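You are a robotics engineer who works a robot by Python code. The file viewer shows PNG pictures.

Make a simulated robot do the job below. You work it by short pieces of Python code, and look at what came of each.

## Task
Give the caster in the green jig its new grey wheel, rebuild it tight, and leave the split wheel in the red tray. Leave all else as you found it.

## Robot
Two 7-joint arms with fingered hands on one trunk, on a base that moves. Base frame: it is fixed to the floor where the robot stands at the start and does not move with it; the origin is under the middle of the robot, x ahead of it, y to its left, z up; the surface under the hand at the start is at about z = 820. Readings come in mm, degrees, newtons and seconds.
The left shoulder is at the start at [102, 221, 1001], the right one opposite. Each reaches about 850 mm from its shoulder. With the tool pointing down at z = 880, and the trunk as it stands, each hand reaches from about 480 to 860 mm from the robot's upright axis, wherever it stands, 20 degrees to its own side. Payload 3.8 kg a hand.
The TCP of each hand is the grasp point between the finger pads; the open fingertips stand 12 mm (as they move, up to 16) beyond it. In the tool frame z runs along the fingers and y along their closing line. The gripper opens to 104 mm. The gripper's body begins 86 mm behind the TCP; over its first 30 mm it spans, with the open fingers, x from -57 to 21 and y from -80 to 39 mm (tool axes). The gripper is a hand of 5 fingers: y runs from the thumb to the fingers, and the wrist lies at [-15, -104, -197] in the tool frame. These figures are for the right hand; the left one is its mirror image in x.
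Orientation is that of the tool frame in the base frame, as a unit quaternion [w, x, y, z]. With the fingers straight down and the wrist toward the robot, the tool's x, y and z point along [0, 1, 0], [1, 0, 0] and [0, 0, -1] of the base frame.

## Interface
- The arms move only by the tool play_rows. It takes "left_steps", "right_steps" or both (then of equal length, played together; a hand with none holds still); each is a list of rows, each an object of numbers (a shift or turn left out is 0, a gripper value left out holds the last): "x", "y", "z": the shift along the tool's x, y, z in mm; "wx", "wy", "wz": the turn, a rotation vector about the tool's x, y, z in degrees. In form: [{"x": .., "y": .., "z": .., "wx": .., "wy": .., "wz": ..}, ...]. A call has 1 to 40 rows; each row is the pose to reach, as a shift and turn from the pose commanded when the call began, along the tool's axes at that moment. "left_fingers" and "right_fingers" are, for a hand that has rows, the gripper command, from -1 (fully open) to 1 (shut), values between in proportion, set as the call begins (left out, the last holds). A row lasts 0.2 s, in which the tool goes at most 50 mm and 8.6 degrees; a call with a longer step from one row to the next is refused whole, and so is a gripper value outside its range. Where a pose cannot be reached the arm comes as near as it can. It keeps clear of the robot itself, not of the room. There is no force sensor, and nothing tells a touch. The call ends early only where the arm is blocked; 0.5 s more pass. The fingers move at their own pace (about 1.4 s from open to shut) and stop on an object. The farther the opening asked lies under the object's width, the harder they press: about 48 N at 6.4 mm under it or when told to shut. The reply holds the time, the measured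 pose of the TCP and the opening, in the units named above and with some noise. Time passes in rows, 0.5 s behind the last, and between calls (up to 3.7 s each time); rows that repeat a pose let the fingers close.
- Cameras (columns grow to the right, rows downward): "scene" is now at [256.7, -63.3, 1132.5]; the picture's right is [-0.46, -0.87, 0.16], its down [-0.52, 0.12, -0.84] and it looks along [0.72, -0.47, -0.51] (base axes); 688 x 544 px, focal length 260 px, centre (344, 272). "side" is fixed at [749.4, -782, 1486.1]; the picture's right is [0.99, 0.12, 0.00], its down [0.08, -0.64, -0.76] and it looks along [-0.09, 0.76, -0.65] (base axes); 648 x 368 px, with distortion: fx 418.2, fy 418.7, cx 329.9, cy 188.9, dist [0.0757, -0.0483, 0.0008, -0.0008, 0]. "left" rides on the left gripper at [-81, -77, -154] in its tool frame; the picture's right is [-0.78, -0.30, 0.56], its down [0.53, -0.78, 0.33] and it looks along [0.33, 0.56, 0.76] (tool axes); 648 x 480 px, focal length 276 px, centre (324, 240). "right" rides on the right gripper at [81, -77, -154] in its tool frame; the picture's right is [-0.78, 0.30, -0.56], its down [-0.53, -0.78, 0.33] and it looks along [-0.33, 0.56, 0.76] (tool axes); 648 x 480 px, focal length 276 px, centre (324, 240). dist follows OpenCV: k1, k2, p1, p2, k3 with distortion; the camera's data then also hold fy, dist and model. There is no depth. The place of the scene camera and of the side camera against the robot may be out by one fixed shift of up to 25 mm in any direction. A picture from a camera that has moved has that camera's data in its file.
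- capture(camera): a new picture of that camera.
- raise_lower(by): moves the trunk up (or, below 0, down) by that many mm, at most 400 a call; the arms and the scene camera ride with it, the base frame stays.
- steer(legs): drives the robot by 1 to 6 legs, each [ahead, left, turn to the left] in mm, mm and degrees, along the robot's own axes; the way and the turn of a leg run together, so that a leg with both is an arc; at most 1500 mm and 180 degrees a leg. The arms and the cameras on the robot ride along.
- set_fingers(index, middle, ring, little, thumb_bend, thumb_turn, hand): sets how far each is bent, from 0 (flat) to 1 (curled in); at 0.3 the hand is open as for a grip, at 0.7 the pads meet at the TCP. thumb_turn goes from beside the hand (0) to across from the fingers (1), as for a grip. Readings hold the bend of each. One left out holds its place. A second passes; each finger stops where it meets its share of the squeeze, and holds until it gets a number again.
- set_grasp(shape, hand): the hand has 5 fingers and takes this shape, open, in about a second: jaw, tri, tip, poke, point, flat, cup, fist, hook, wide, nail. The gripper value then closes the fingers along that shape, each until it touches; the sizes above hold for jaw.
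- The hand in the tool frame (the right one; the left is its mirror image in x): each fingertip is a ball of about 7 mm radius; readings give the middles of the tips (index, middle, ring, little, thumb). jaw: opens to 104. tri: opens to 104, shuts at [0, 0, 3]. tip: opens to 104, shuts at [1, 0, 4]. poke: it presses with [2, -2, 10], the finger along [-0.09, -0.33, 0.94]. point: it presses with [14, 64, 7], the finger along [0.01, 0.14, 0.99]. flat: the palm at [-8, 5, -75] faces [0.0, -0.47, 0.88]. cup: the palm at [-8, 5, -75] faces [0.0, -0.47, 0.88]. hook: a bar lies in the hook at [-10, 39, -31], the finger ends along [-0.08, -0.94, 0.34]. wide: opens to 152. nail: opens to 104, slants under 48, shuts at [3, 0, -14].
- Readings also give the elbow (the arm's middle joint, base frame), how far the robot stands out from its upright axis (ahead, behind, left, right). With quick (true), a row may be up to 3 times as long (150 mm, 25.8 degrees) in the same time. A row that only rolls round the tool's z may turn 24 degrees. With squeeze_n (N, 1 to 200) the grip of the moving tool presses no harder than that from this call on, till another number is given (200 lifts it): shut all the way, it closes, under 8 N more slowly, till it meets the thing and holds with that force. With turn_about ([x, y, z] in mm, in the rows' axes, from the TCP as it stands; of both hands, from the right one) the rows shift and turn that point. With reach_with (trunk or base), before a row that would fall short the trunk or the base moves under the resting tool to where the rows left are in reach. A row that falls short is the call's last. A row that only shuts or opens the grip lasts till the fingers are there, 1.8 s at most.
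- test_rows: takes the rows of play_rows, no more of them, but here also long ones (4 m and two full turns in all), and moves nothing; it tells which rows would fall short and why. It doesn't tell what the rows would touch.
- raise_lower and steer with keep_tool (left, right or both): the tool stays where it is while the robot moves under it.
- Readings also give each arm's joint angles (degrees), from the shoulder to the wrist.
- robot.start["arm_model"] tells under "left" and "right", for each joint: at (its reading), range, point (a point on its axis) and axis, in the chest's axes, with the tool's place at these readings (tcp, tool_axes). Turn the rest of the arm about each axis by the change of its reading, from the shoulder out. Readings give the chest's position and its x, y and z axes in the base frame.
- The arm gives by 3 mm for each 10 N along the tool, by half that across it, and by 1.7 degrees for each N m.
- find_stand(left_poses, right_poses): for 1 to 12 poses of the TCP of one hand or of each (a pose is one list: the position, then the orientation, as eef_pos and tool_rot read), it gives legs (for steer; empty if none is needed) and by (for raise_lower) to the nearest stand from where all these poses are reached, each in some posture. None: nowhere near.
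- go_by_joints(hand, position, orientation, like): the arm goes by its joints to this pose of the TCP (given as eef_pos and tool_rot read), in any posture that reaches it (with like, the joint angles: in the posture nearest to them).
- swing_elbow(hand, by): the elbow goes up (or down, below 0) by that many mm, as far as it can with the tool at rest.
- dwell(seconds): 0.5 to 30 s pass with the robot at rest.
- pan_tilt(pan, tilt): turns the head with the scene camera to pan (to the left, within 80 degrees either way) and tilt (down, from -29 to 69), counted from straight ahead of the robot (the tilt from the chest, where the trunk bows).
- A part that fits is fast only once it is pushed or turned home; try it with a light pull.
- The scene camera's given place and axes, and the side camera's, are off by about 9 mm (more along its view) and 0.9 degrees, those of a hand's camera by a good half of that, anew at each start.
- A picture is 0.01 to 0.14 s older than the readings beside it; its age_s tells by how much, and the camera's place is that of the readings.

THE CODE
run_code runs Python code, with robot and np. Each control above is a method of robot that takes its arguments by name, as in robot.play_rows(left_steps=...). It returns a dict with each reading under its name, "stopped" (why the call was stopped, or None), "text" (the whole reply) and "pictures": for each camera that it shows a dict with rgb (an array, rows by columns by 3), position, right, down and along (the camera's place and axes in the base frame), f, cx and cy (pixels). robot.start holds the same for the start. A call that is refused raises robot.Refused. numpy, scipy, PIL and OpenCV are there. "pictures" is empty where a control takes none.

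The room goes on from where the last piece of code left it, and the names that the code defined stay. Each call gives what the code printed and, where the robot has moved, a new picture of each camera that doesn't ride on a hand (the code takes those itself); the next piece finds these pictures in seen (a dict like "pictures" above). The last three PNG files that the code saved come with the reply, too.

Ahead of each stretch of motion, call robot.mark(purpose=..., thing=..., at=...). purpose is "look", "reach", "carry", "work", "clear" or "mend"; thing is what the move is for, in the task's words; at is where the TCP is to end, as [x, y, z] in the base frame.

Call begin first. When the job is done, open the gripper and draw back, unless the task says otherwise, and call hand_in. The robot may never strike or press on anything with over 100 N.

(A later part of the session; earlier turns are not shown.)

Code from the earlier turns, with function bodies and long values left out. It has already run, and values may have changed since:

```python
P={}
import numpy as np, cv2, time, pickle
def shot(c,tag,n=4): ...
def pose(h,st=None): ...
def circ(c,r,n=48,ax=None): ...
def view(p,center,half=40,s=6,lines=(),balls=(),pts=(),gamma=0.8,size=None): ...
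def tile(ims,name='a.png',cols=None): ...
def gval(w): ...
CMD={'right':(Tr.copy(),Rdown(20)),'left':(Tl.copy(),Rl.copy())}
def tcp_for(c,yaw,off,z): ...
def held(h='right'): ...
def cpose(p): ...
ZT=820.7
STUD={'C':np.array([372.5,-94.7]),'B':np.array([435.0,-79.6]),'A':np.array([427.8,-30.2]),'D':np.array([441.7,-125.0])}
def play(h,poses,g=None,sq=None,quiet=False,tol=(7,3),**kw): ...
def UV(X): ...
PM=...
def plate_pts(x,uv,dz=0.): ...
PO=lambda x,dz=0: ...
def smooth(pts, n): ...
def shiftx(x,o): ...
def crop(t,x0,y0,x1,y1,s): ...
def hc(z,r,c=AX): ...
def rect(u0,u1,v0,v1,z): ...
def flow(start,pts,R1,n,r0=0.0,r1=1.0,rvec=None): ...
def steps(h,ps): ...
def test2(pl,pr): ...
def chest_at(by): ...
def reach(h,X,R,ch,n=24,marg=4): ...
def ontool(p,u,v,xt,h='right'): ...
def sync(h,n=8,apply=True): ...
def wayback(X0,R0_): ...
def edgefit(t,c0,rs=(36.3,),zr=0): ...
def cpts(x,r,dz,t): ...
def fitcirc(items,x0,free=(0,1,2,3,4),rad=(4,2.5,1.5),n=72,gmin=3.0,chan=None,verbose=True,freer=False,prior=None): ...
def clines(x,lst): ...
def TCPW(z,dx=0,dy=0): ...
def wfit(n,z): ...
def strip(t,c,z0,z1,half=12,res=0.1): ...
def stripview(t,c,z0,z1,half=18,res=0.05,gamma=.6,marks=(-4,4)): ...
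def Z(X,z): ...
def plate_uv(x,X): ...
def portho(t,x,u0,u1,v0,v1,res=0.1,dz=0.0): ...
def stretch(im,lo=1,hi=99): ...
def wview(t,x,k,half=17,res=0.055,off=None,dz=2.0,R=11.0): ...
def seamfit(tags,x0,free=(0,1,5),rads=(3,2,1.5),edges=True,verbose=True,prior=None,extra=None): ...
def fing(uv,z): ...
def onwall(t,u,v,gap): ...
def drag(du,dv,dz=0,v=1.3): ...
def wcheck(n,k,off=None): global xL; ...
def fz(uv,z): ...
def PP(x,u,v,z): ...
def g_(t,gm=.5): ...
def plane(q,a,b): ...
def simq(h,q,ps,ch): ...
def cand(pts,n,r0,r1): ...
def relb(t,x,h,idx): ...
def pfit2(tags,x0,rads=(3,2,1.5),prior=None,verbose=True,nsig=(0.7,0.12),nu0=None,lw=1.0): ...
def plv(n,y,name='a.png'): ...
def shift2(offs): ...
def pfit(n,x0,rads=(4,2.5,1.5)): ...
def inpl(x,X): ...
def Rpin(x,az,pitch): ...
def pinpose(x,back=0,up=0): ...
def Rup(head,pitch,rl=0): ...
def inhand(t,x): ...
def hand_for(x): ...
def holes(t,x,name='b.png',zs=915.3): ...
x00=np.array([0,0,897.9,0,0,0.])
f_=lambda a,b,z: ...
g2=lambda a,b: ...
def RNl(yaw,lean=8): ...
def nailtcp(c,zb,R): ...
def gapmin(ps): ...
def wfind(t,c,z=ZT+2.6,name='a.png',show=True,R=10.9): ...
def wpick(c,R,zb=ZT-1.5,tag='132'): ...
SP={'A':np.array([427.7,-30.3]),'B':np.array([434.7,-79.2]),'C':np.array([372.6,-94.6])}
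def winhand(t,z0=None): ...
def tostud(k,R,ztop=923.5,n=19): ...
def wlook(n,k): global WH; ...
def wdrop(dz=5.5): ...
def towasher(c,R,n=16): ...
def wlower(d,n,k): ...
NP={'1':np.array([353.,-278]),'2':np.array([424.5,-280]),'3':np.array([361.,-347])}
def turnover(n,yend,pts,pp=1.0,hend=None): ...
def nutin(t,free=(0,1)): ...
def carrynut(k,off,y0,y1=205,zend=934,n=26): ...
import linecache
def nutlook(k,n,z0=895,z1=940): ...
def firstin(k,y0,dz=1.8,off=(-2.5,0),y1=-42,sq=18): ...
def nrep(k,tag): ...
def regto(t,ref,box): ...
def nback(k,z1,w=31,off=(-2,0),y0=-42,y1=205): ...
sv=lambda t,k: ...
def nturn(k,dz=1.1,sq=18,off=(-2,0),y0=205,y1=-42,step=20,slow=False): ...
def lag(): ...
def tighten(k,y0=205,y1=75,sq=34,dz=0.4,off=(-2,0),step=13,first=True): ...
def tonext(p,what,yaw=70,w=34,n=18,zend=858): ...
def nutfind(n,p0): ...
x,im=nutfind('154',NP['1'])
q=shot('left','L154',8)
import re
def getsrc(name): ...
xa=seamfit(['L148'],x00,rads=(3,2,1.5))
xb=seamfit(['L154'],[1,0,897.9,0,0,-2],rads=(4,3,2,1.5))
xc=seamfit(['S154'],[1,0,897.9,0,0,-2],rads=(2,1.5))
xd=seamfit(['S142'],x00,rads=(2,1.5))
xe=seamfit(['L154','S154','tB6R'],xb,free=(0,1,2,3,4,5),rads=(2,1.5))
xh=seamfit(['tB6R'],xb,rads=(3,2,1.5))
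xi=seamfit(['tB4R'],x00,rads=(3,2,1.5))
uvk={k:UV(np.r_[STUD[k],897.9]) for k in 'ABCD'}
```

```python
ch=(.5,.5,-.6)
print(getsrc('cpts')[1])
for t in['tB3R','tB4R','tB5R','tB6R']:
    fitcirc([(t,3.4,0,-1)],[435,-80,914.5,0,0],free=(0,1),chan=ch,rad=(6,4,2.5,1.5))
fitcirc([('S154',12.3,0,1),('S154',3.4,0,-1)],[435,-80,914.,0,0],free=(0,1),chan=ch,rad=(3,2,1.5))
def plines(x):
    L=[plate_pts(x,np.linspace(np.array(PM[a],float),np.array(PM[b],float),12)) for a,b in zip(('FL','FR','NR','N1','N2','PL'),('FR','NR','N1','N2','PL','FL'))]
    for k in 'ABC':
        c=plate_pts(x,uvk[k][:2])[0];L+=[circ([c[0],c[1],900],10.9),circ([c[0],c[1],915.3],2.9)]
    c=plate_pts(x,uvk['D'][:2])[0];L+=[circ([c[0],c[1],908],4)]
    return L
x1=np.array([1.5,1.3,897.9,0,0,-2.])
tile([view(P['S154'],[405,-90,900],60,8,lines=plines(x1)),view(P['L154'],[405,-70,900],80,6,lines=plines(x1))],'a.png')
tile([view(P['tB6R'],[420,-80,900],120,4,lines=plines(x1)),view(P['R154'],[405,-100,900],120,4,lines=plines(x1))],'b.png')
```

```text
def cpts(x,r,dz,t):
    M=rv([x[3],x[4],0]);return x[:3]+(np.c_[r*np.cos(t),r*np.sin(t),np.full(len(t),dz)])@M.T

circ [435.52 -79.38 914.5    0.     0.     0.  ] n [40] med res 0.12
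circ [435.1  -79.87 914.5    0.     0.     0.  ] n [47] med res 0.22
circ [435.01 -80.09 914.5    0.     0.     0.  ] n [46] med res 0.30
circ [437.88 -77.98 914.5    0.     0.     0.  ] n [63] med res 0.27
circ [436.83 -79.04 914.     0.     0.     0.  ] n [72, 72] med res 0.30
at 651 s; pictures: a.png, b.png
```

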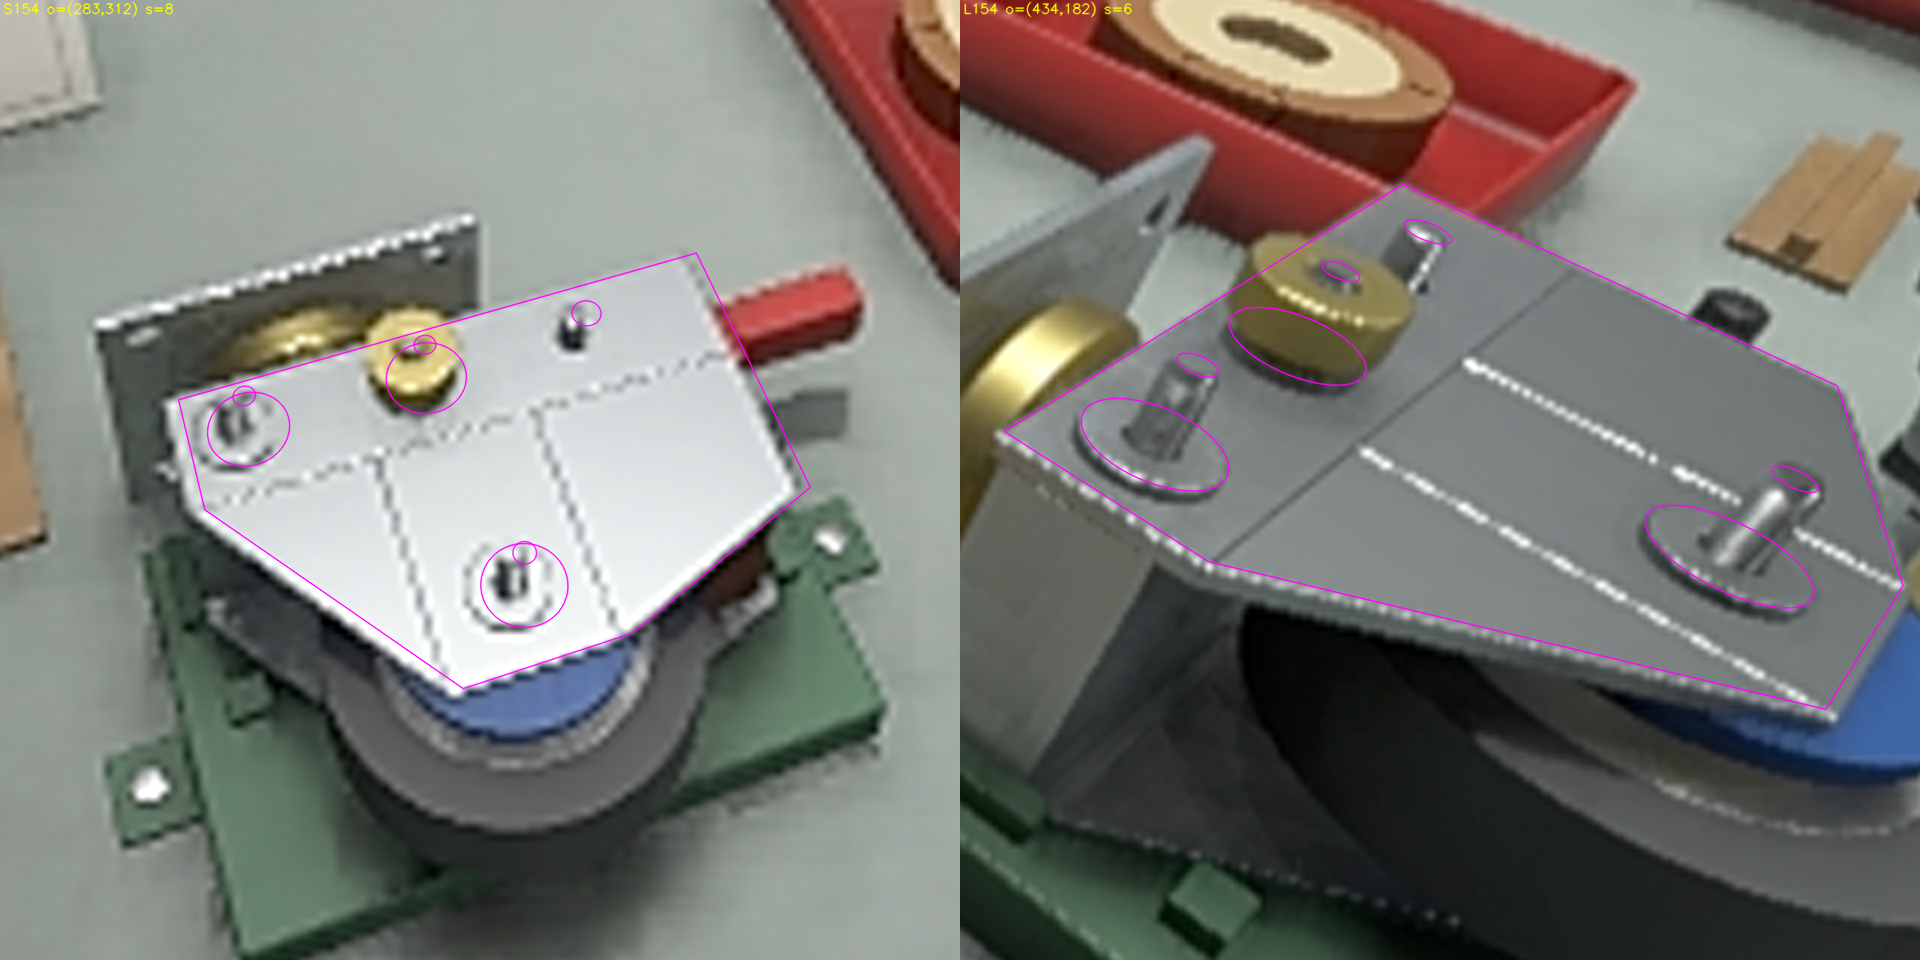

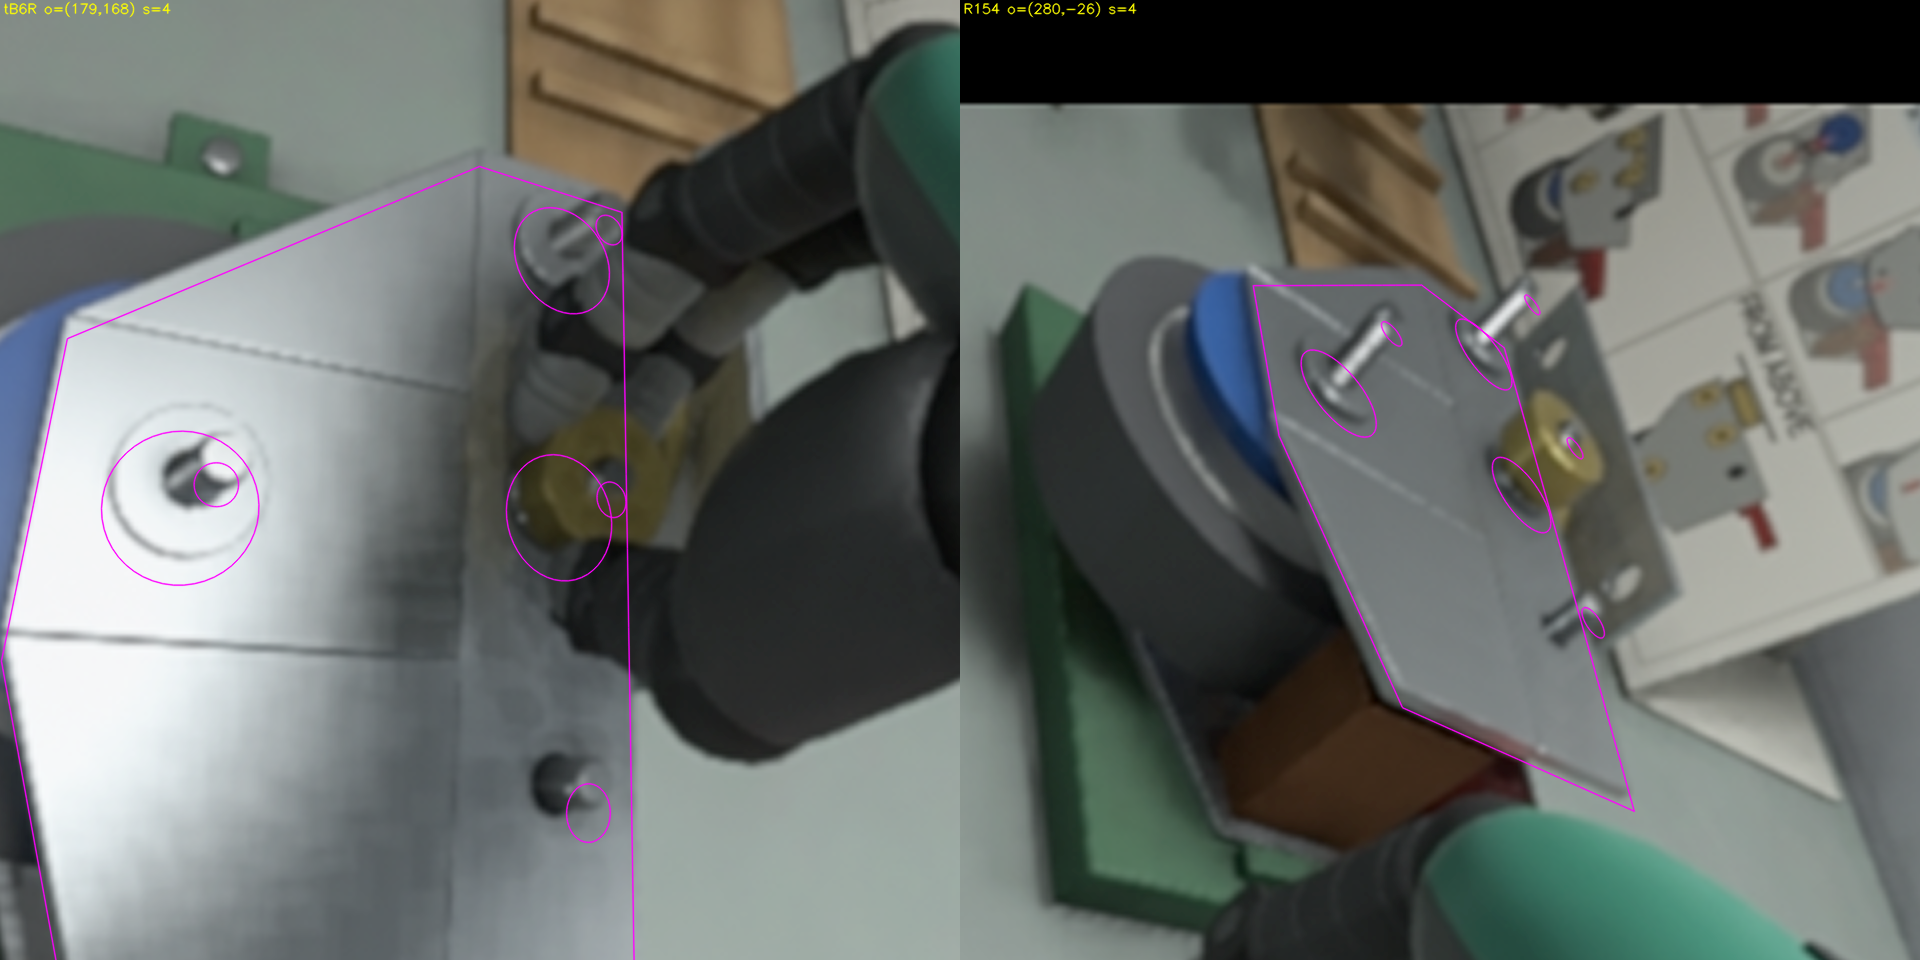

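```python
x1=np.array([-2.2,1.7,897.9,0,0,-2.])
for tg in(['L154'],['tB6R'],['R154'],['S154'],['L154','tB6R','R154','S154']):
    x=seamfit(tg,x1,rads=(2.5,1.5));print([plate_pts(x,np.array(uvk[k][:2]))[0][:2].round(1).tolist() for k in 'ABCD'])
xx=seamfit(['L154','tB6R','R154','S154'],x,free=(0,1,2,3,4,5),rads=(1.5,))
tile([view(P['tB6R'],[420,-80,900],120,4,lines=plines(x)),view(P['L154'],[405,-70,900],80,6,lines=plines(x))],'a.png')
```

```text
plate ['L154'] [ -2.22   1.28 897.9    0.     0.    -2.07] n [19, 16, 47, 45, 23, 2] med 0.21
[[430.9, -29.9], [436.2, -79.1], [373.4, -92.3], [441.5, -125.1]]
plate ['tB6R'] [ -2.04   1.64 897.9    0.     0.    -1.73] n [19, 18, 39, 16, 24, 27, 7] med 0.30
[[431.0, -29.7], [436.5, -78.8], [373.8, -92.4], [442.1, -124.8]]
plate ['R154'] [ -5.81   3.49 897.9    0.     0.    -1.67] n [3, 7, 26, 22, 8] med 0.21
[[432.2, -25.7], [437.7, -74.8], [375.1, -88.4], [443.4, -120.7]]
plate ['S154'] [ -2.08   2.04 897.9    0.     0.    -2.06] n [19, 19, 43, 44, 25] med 0.13
[[431.7, -30.0], [436.9, -79.1], [374.2, -92.3], [442.3, -125.1]]
plate ['L154', 'tB6R', 'R154', 'S154'] [ -2.04   1.57 897.9    0.     0.    -1.75] n [19, 16, 47, 42, 23, 4, 19, 18, 39, 16, 24, 27, 8, 5, 13, 6, 29, 5, 1, 19, 19, 45, 44, 25] med 0.29
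[[430.9, -29.8], [436.4, -78.9], [373.8, -92.4], [442.0, -124.8]]
plate ['L154', 'tB6R', 'R154', 'S154'] [ -2.13   1.15 897.61   1.05  -0.18  -1.89] n [19, 16, 47, 43, 23, 4, 1, 19, 18, 39, 16, 24, 27, 7, 4, 13, 6, 29, 4, 2, 19, 19, 45, 44, 25] med 0.21
at 651 s; pictures: a.png
```

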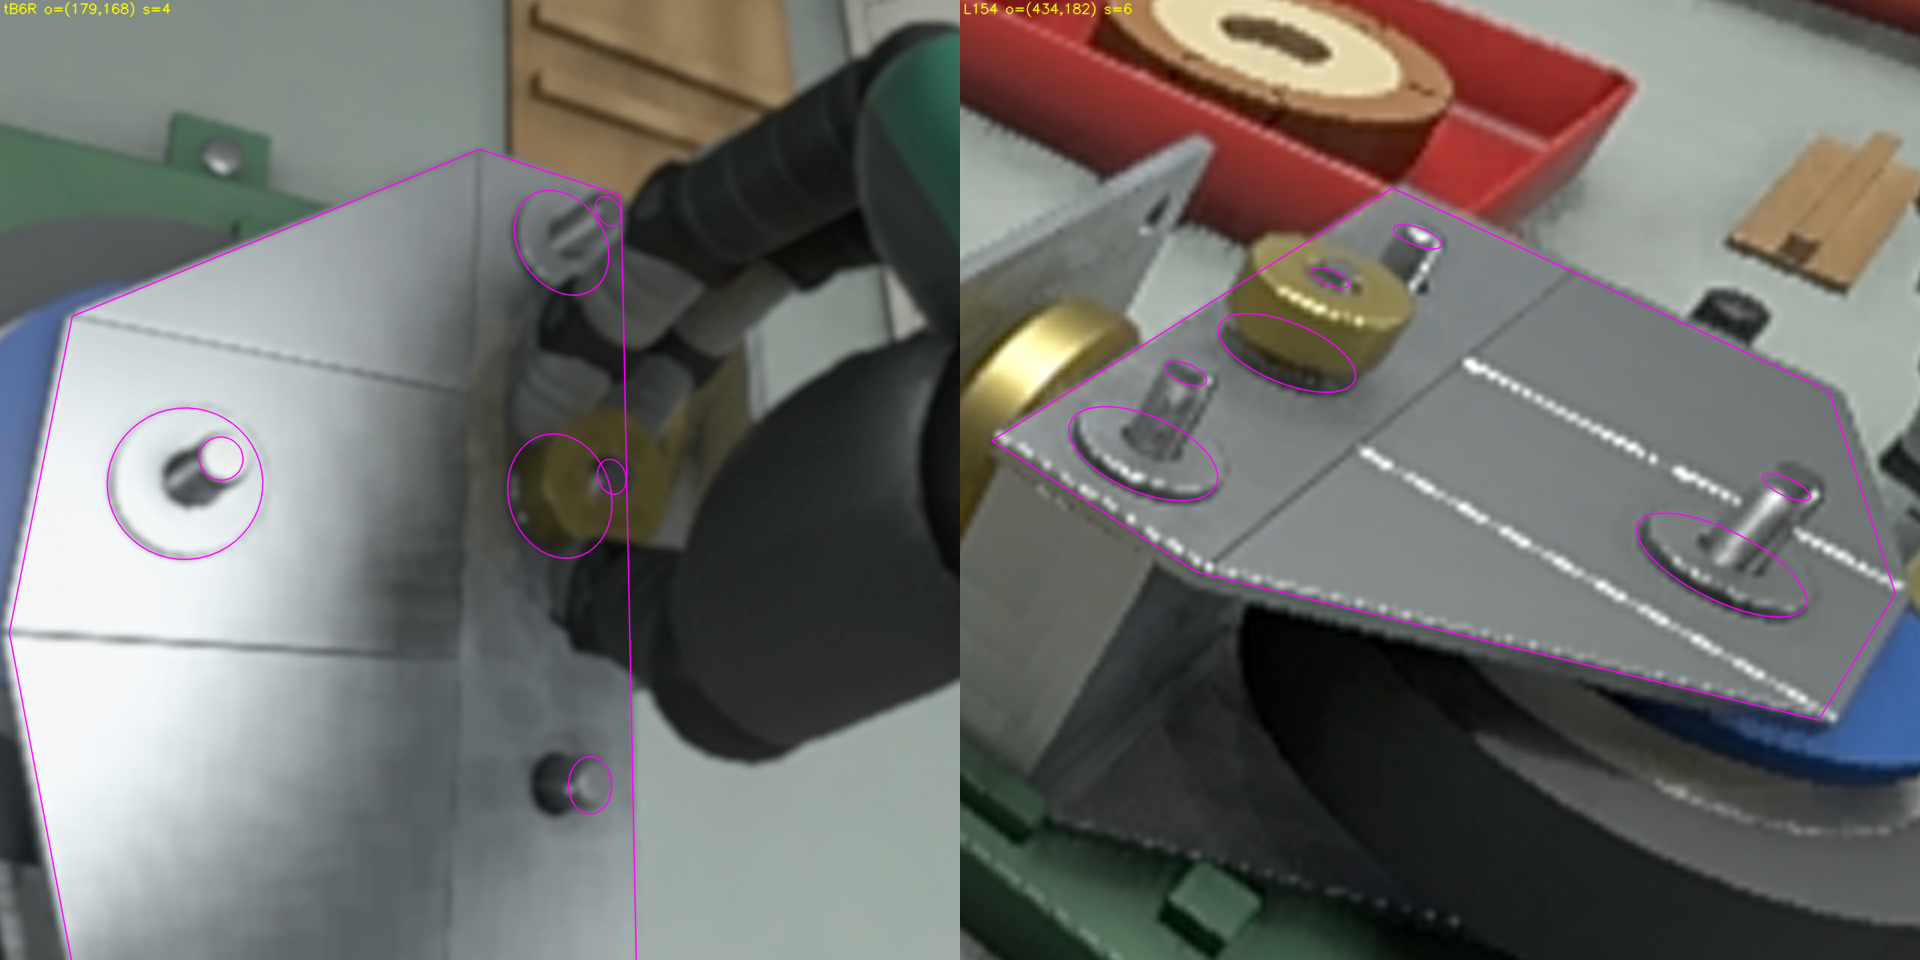

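```python
STUD0={k:v.copy() for k,v in STUD.items()}
def setstuds(x):
    global XP
    XP=np.array(x)
    for k in 'ABCD':STUD[k]=plate_pts(XP,np.array(uvk[k][:2]))[0][:2].round(1)
    print(STUD)
setstuds([-2.05,1.6,897.9,0,0,-1.85])
def nutgrab(n,T):
    X,R=CMD['right']
    play('right',flow(CMD['right'],[[T[0],T[1],848],[T[0],T[1],835.2]],None,7))
    play('right',[CMD['right']]*3,g=1,sq=14);held()
    p=shot('right','R'+n,5);x=nutin('R'+n)
    tile([view(p,x[:3],60,8,gamma=.6,lines=[circ([x[0],x[1],x[2]+z],12.4) for z in(-10.7,0)])],'a.png')
nutgrab('155',(348.9,-280.0))
```

```text
{'C': array([373.8, -92.4]), 'B': array([436.5, -78.9]), 'A': array([431. , -29.8]), 'D': array([ 442. , -124.9])}
right t 652.7 pos [ 349.4 -278.6  833.4] yaw 70.0 err [ 0.5  1.4 -1.8] [ 0.36  0.05 -0.04] w 34.9 
right t 654.2 pos [ 349.2 -278.6  833. ] yaw 70.0 err [ 0.3  1.4 -2.2] [ 0.36  0.05 -0.04] w 16.9 
circle [ 352.19 -281.35] r 17.79 in tool [-3.76 -1.57] z [828.99 829.96 830.59]
circ [ 351.89 -281.75  832.69    0.      0.      0.  ] n [64, 12] med res 0.50
nut in tool [-3.53 -1.35 -0.56]
at 654 s; pictures: scene, side, a.png
```

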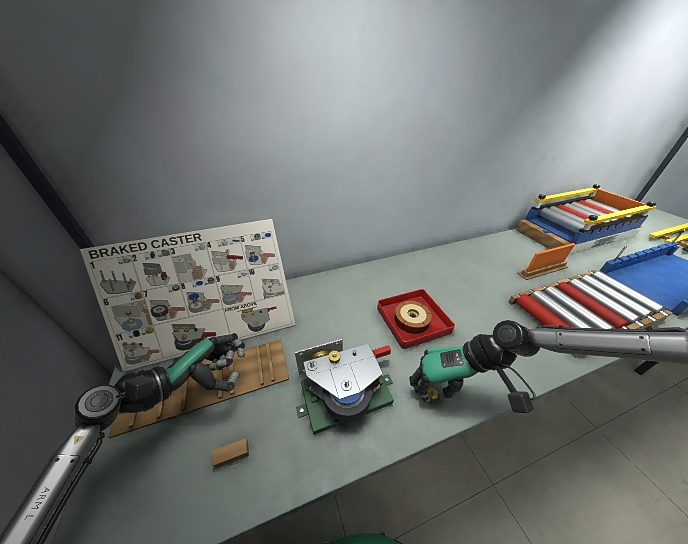

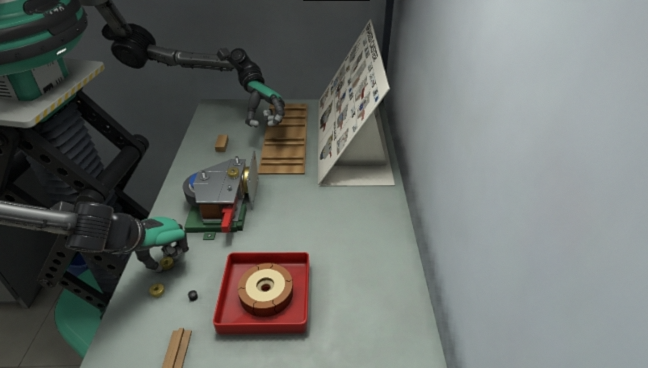

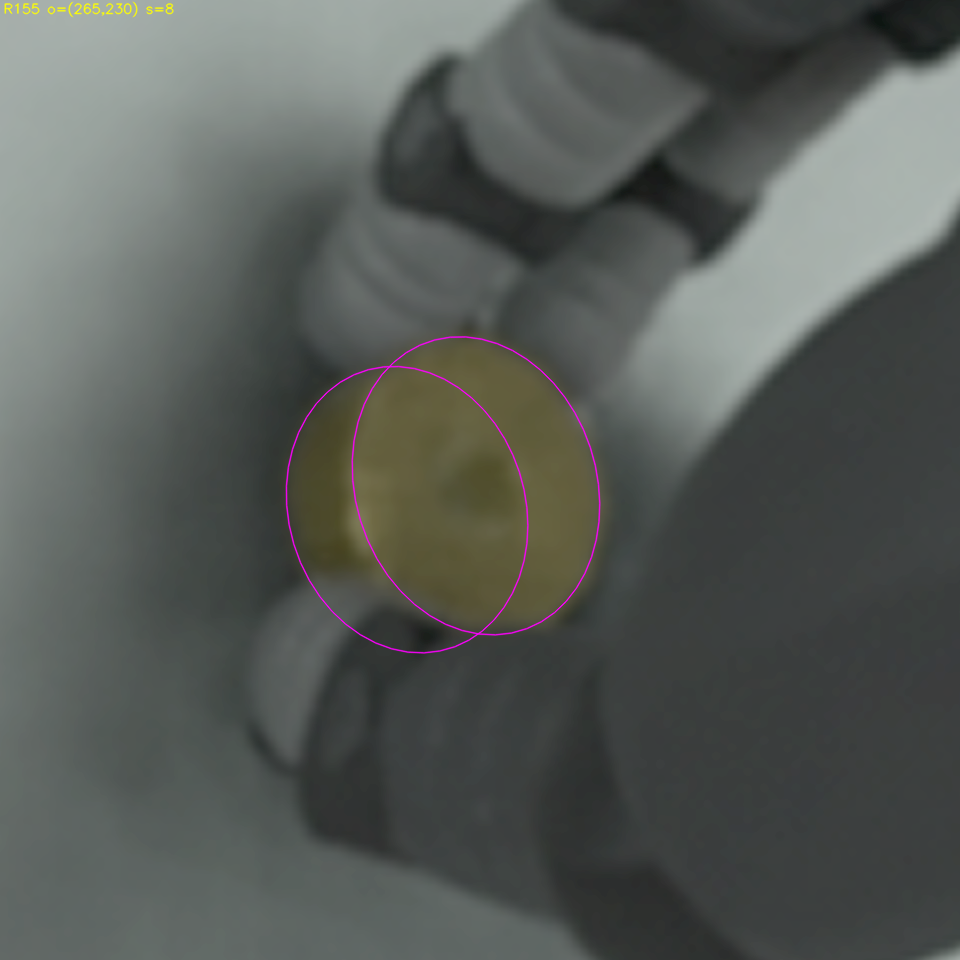

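```python
carrynut('C',(-3.7,-1.0),70,zend=935)
nutlook('C','156')
tile([view(P['R156'],[*STUD['C'],925],50,8,gamma=.6),view(P['L156'],[*STUD['C'],918],33.4,12,gamma=.6)],'a.png')
```

```text
(np.float64(19.6), np.float64(8.2))
right t 659.7 pos [372.4 -95.3 934.9] yaw -155.3 err [-2.06  0.88 -0.1 ] [ 0.41  0.01 -0.35] w 15.8 
circle [371.8  -91.05] r 17.08 in tool [-4.08 -1.22] z [930.71 931.91 931.65]
circ [372.59 -91.85 934.62   0.     0.     0.  ] n [20, 2] med res 0.45
nut in tool [-3.84 -0.3  -2.18]
nutspan [934.2 923.8]
at 660 s; pictures: scene, side, b.png, a.png
```

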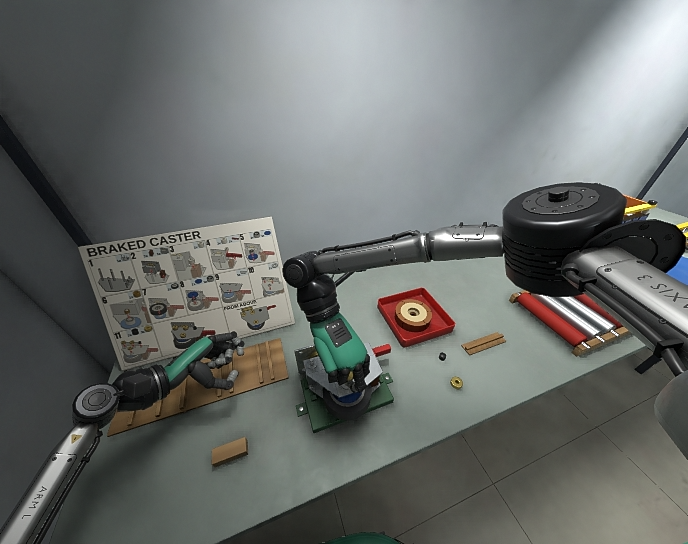

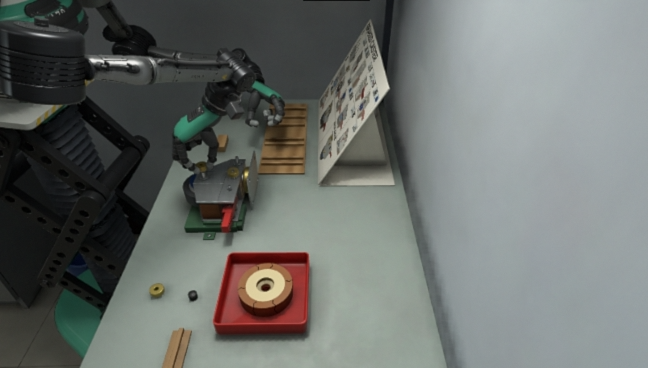

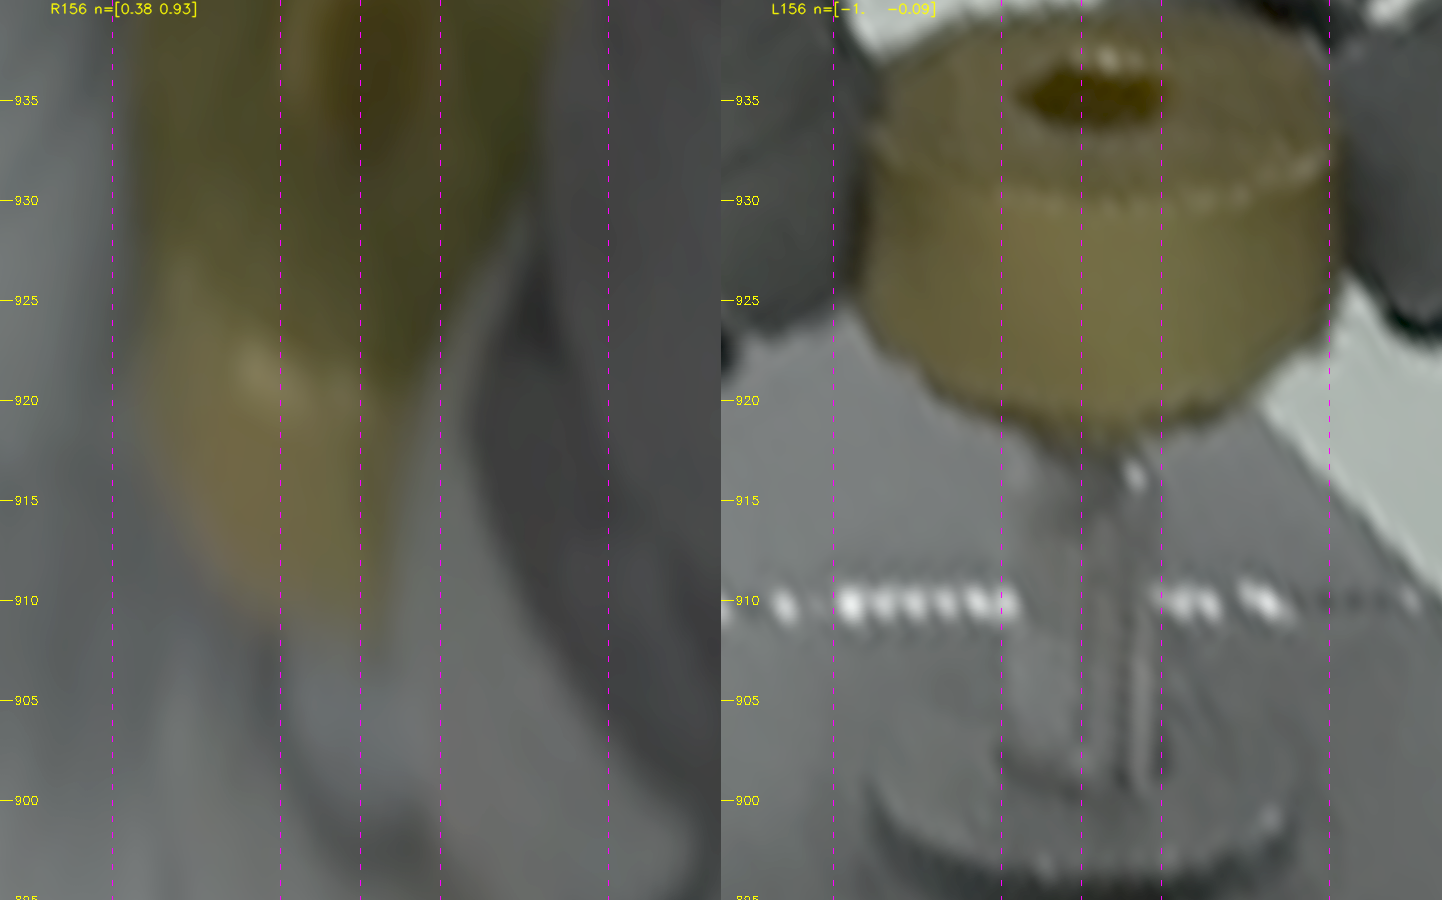

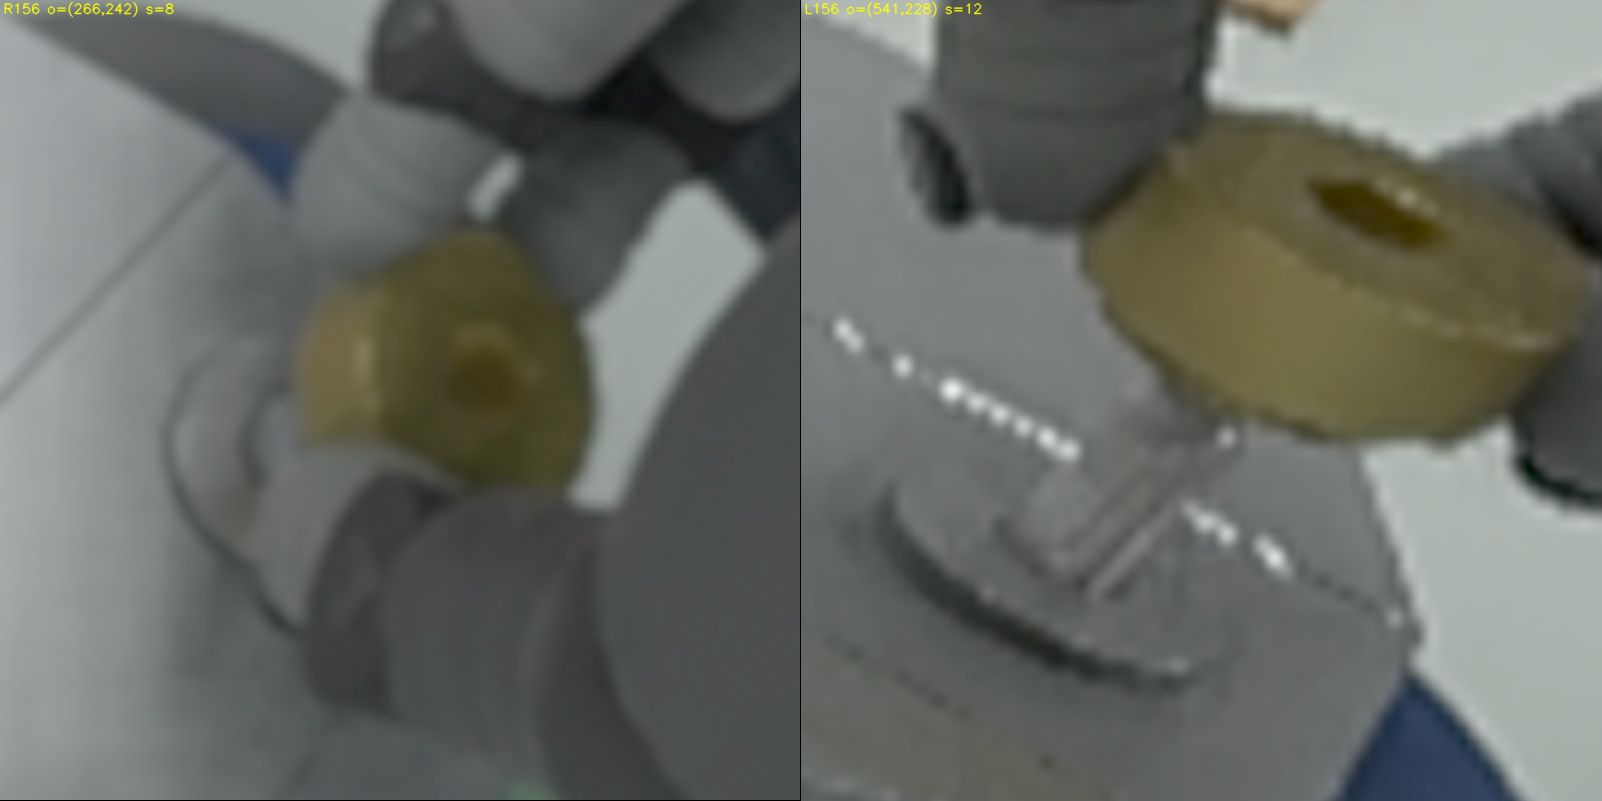

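```python
X,R=CMD['right'];d=np.array([0.6,-0.5,0])
play('right',[(X+d*f+[0,0,-z],R) for f,z in((.6,.5),(1,1.5),(1,3),(1,4.5),(1,6),(1,7.3),(1,8.3))])
nutlook('C','157')
```

```text
right t 661.6 pos [374.3 -95.7 924.5] yaw -155.3 err [-0.76  0.98 -2.2 ] [ 0.41  0.01 -0.35] w 16.0 
circle [373.7  -91.45] r 17.08 in tool [-4.08 -1.22] z [920.31 921.51 921.25]
circ [373.31 -92.05 924.22   0.     0.     0.  ] n [30, 3] med res 0.32
nut in tool [-4.26 -0.44 -0.8 ]
nutspan [925.1 914.5]
at 662 s; pictures: scene, side, b.png
```

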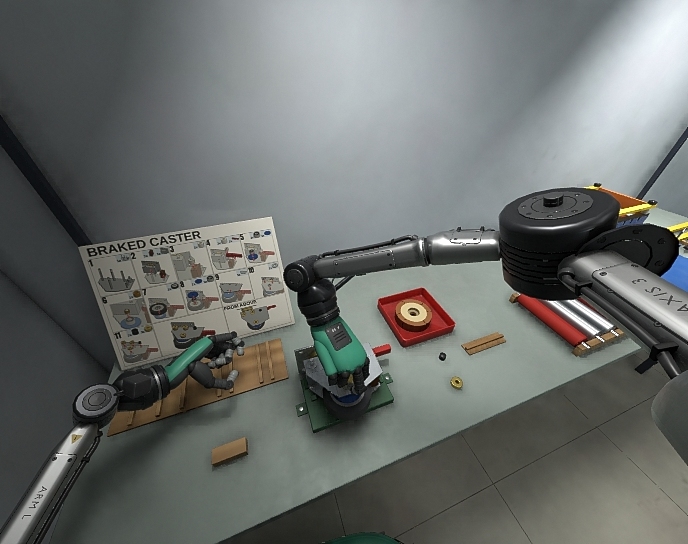

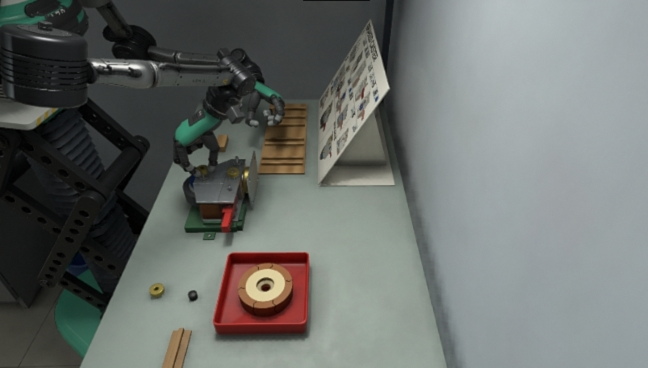

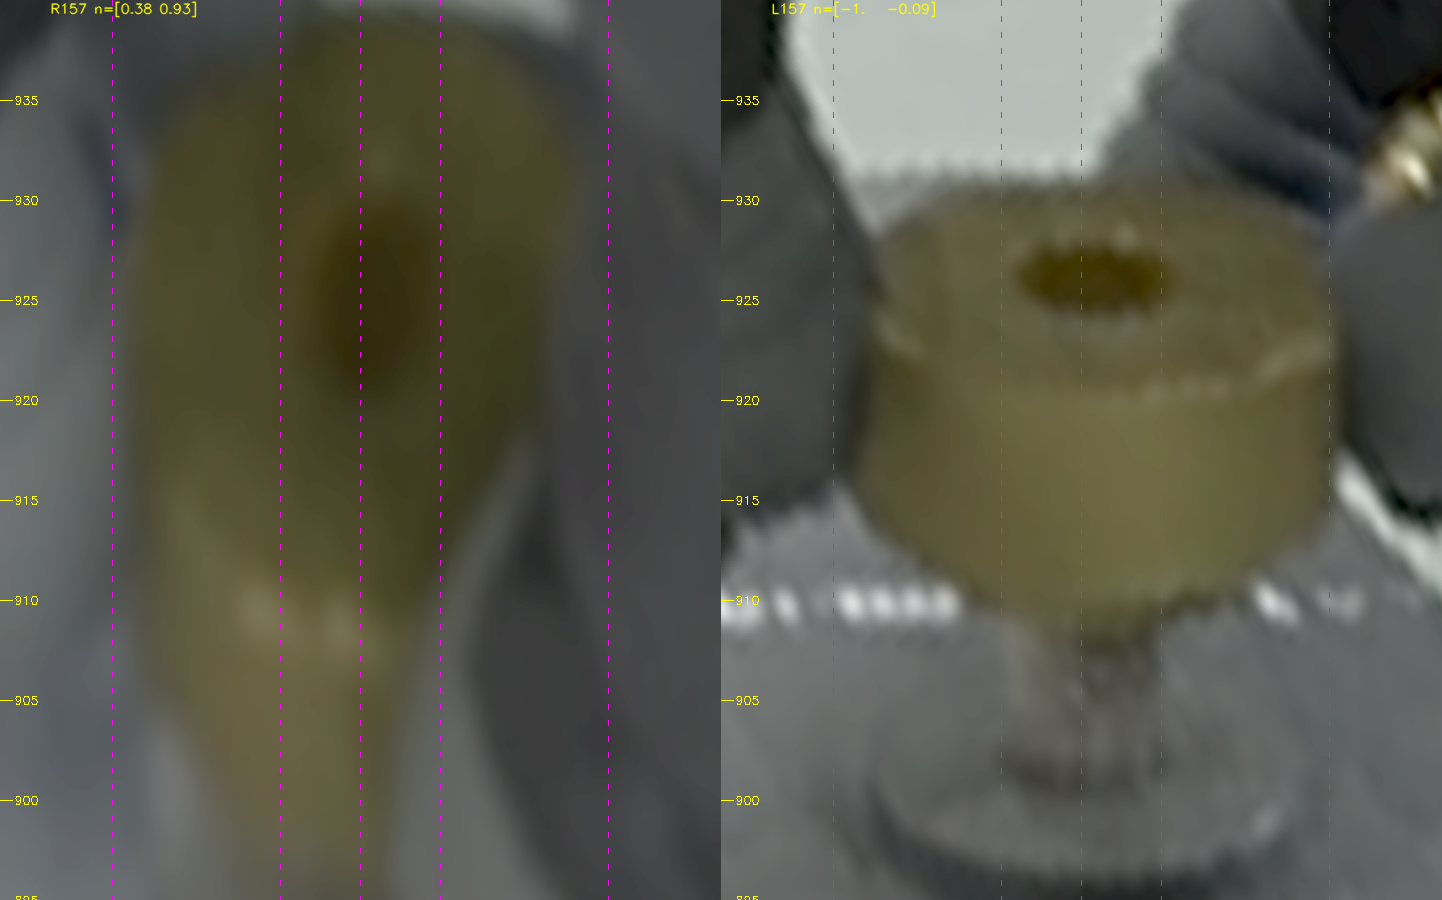

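```python
X,R=CMD['right'];d=np.array([0.3,0,0])
play('right',[(X+d+[0,0,-z],R) for z in(1,2.4,4,5.2,6)])
shot('left','L158',6);held()
firstin('C',205,dz=1.8);nrep('C','tC0')
nback('C',916.5,w=34);shot('left','oC0',5)
BOXC=[(520,300,600,345)]
print(regto('oC0','L158',BOXC),regto('L157','L158',BOXC))
print([ (t,P[t]['st']['time'],pose('right',P[t]['st'])[0].round(1).tolist()) for t in['L12','L14','L15','L16','L17','L18','L19','L20'] if t in P])
tile([sv(t,'C') for t in['L157r','L158','oC0r']]+[stripview('L14',STUD0['C'],893,928,marks=(-12.4,0,12.4),half=16,res=.0667)],'a.png')
```

```text
right t 663.0 pos [375.2 -96.8 920. ] yaw -155.3 err [-0.16 -0.12 -0.7 ] [ 0.41  0.01 -0.35] w 16.6 
circle [374.7  -93.16] r 17.10 in tool [-3.5  -1.05] z [917.11 917.01 916.75]
(np.float64(0.7), np.float64(16.2))
tC0 t 667.2 cmdz 918.9 err [0.37 0.3  0.19] circ [373.18 -92.42] r 16.9 tool [-3.85 -0.87] tipz [915.2 916.  916. ] thumbx 0.7 q [  65.   34.  -94.  120.   32. -109.  127.]
(array([-1.28,  0.5 ], dtype=float32), 0.974) (array([-0.24,  0.07], dtype=float32), 0.995)
[('L14', 51.2, [372.5, -93.8, 930.3]), ('L15', 53.9, [373.3, -94.5, 912.1]), ('L16', 55.4, [372.2, -95.2, 912.1]), ('L17', 57.5, [371.5, -95.2, 914.3]), ('L18', 59.6, [372.2, -95.4, 913.2]), ('L19', 63.8, [373.5, -94.2, 911.8]), ('L20', 68.0, [373.8, -95.0, 914.1])]
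at 672 s; pictures: scene, side, a.png
```

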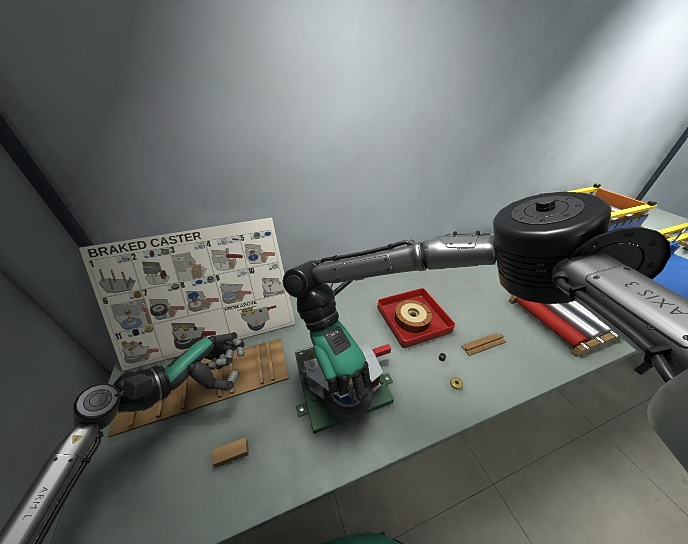

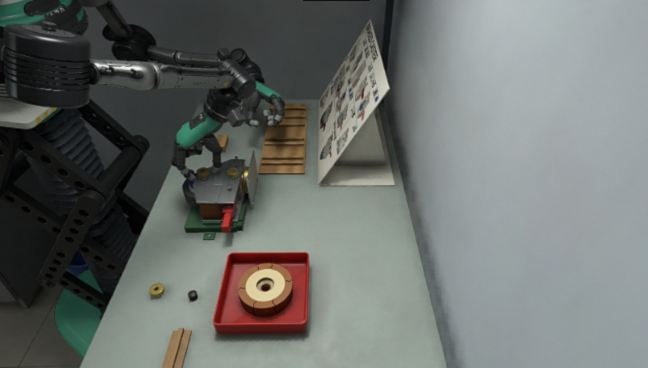

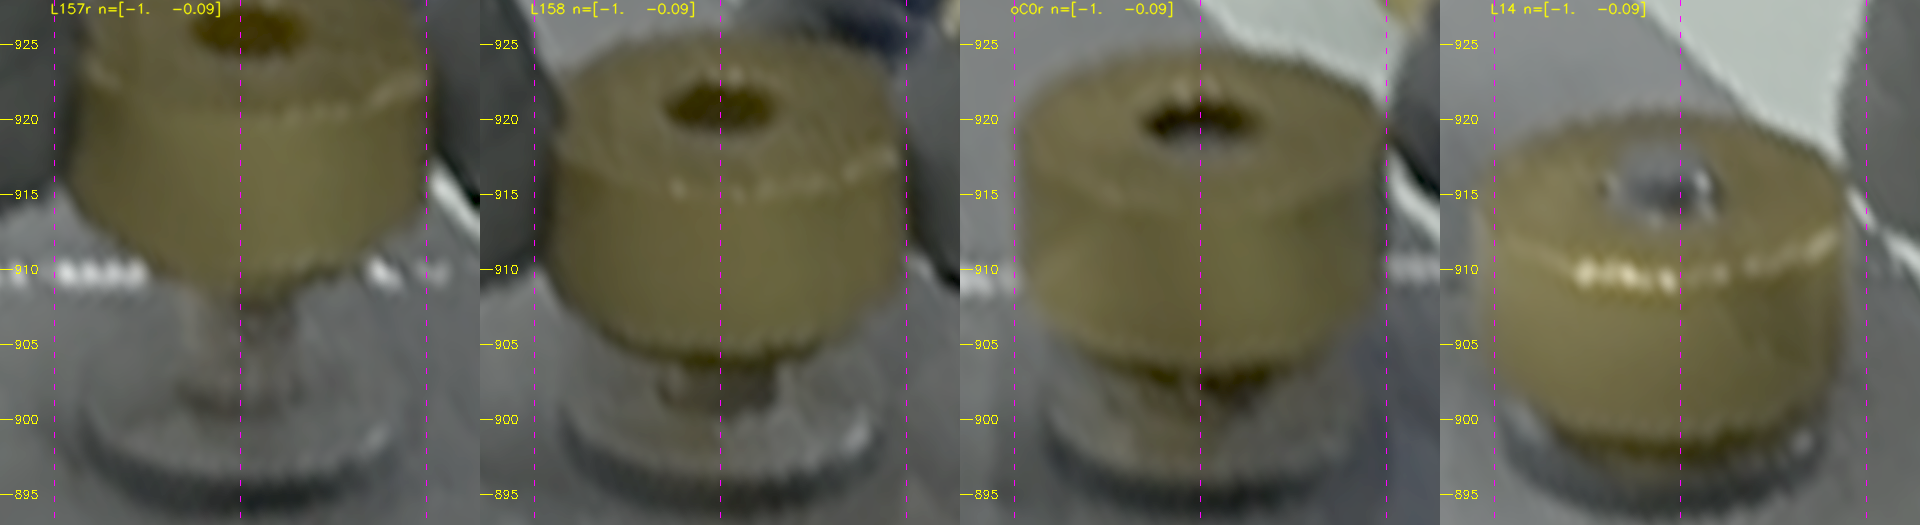

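```python
IM=[]
for n,z in((1,915.6),(2,914.7),(3,913.8)):
    nturn('C',dz=1.0);nrep('C','tC%d'%n);nback('C',z,w=33);shot('left','oC%d'%n,5);print(regto('oC%d'%n,'L158',BOXC));IM.append('oC%dr'%n)
orig=stripview('L14',STUD0['C'],893,928,marks=(-12.4,0,12.4),half=16,res=.0667)
tile([sv(t,'C') for t in IM]+[orig],'a.png')
```

```text
tC1 t 676.2 cmdz 915.5 err [ 0.15 -0.09 -0.2 ] circ [374.84 -92.82] r 16.4 tool [-2.3   0.36] tipz [913.  912.1 914.5] thumbx 0.1 q [  64.   34.  -94.  120.   31. -108.  127.]
(array([-1.35,  0.37], dtype=float32), 0.967)
tC2 t 685.3 cmdz 914.6 err [-1.91 -3.68 -0.08] circ [373.01 -94.18] r 16.8 tool [-0.35 -0.22] tipz [910.  910.8 913.4] thumbx 0.6 q [  64.   34.  -94.  120.   31. -108.  127.]
(array([-1.47,  0.11], dtype=float32), 0.972)
tC3 t 693.8 cmdz 913.7 err [-0.33 -1.   -0.03] circ [373.79 -94.44] r 16.6 tool [-2.46  0.7 ] tipz [910.3 909.9 912.5] thumbx 0.2 q [  64.   34.  -94.  120.   31. -108.  127.]
(array([-1.65,  0.33], dtype=float32), 0.968)
at 698 s; pictures: scene, side, a.png
```

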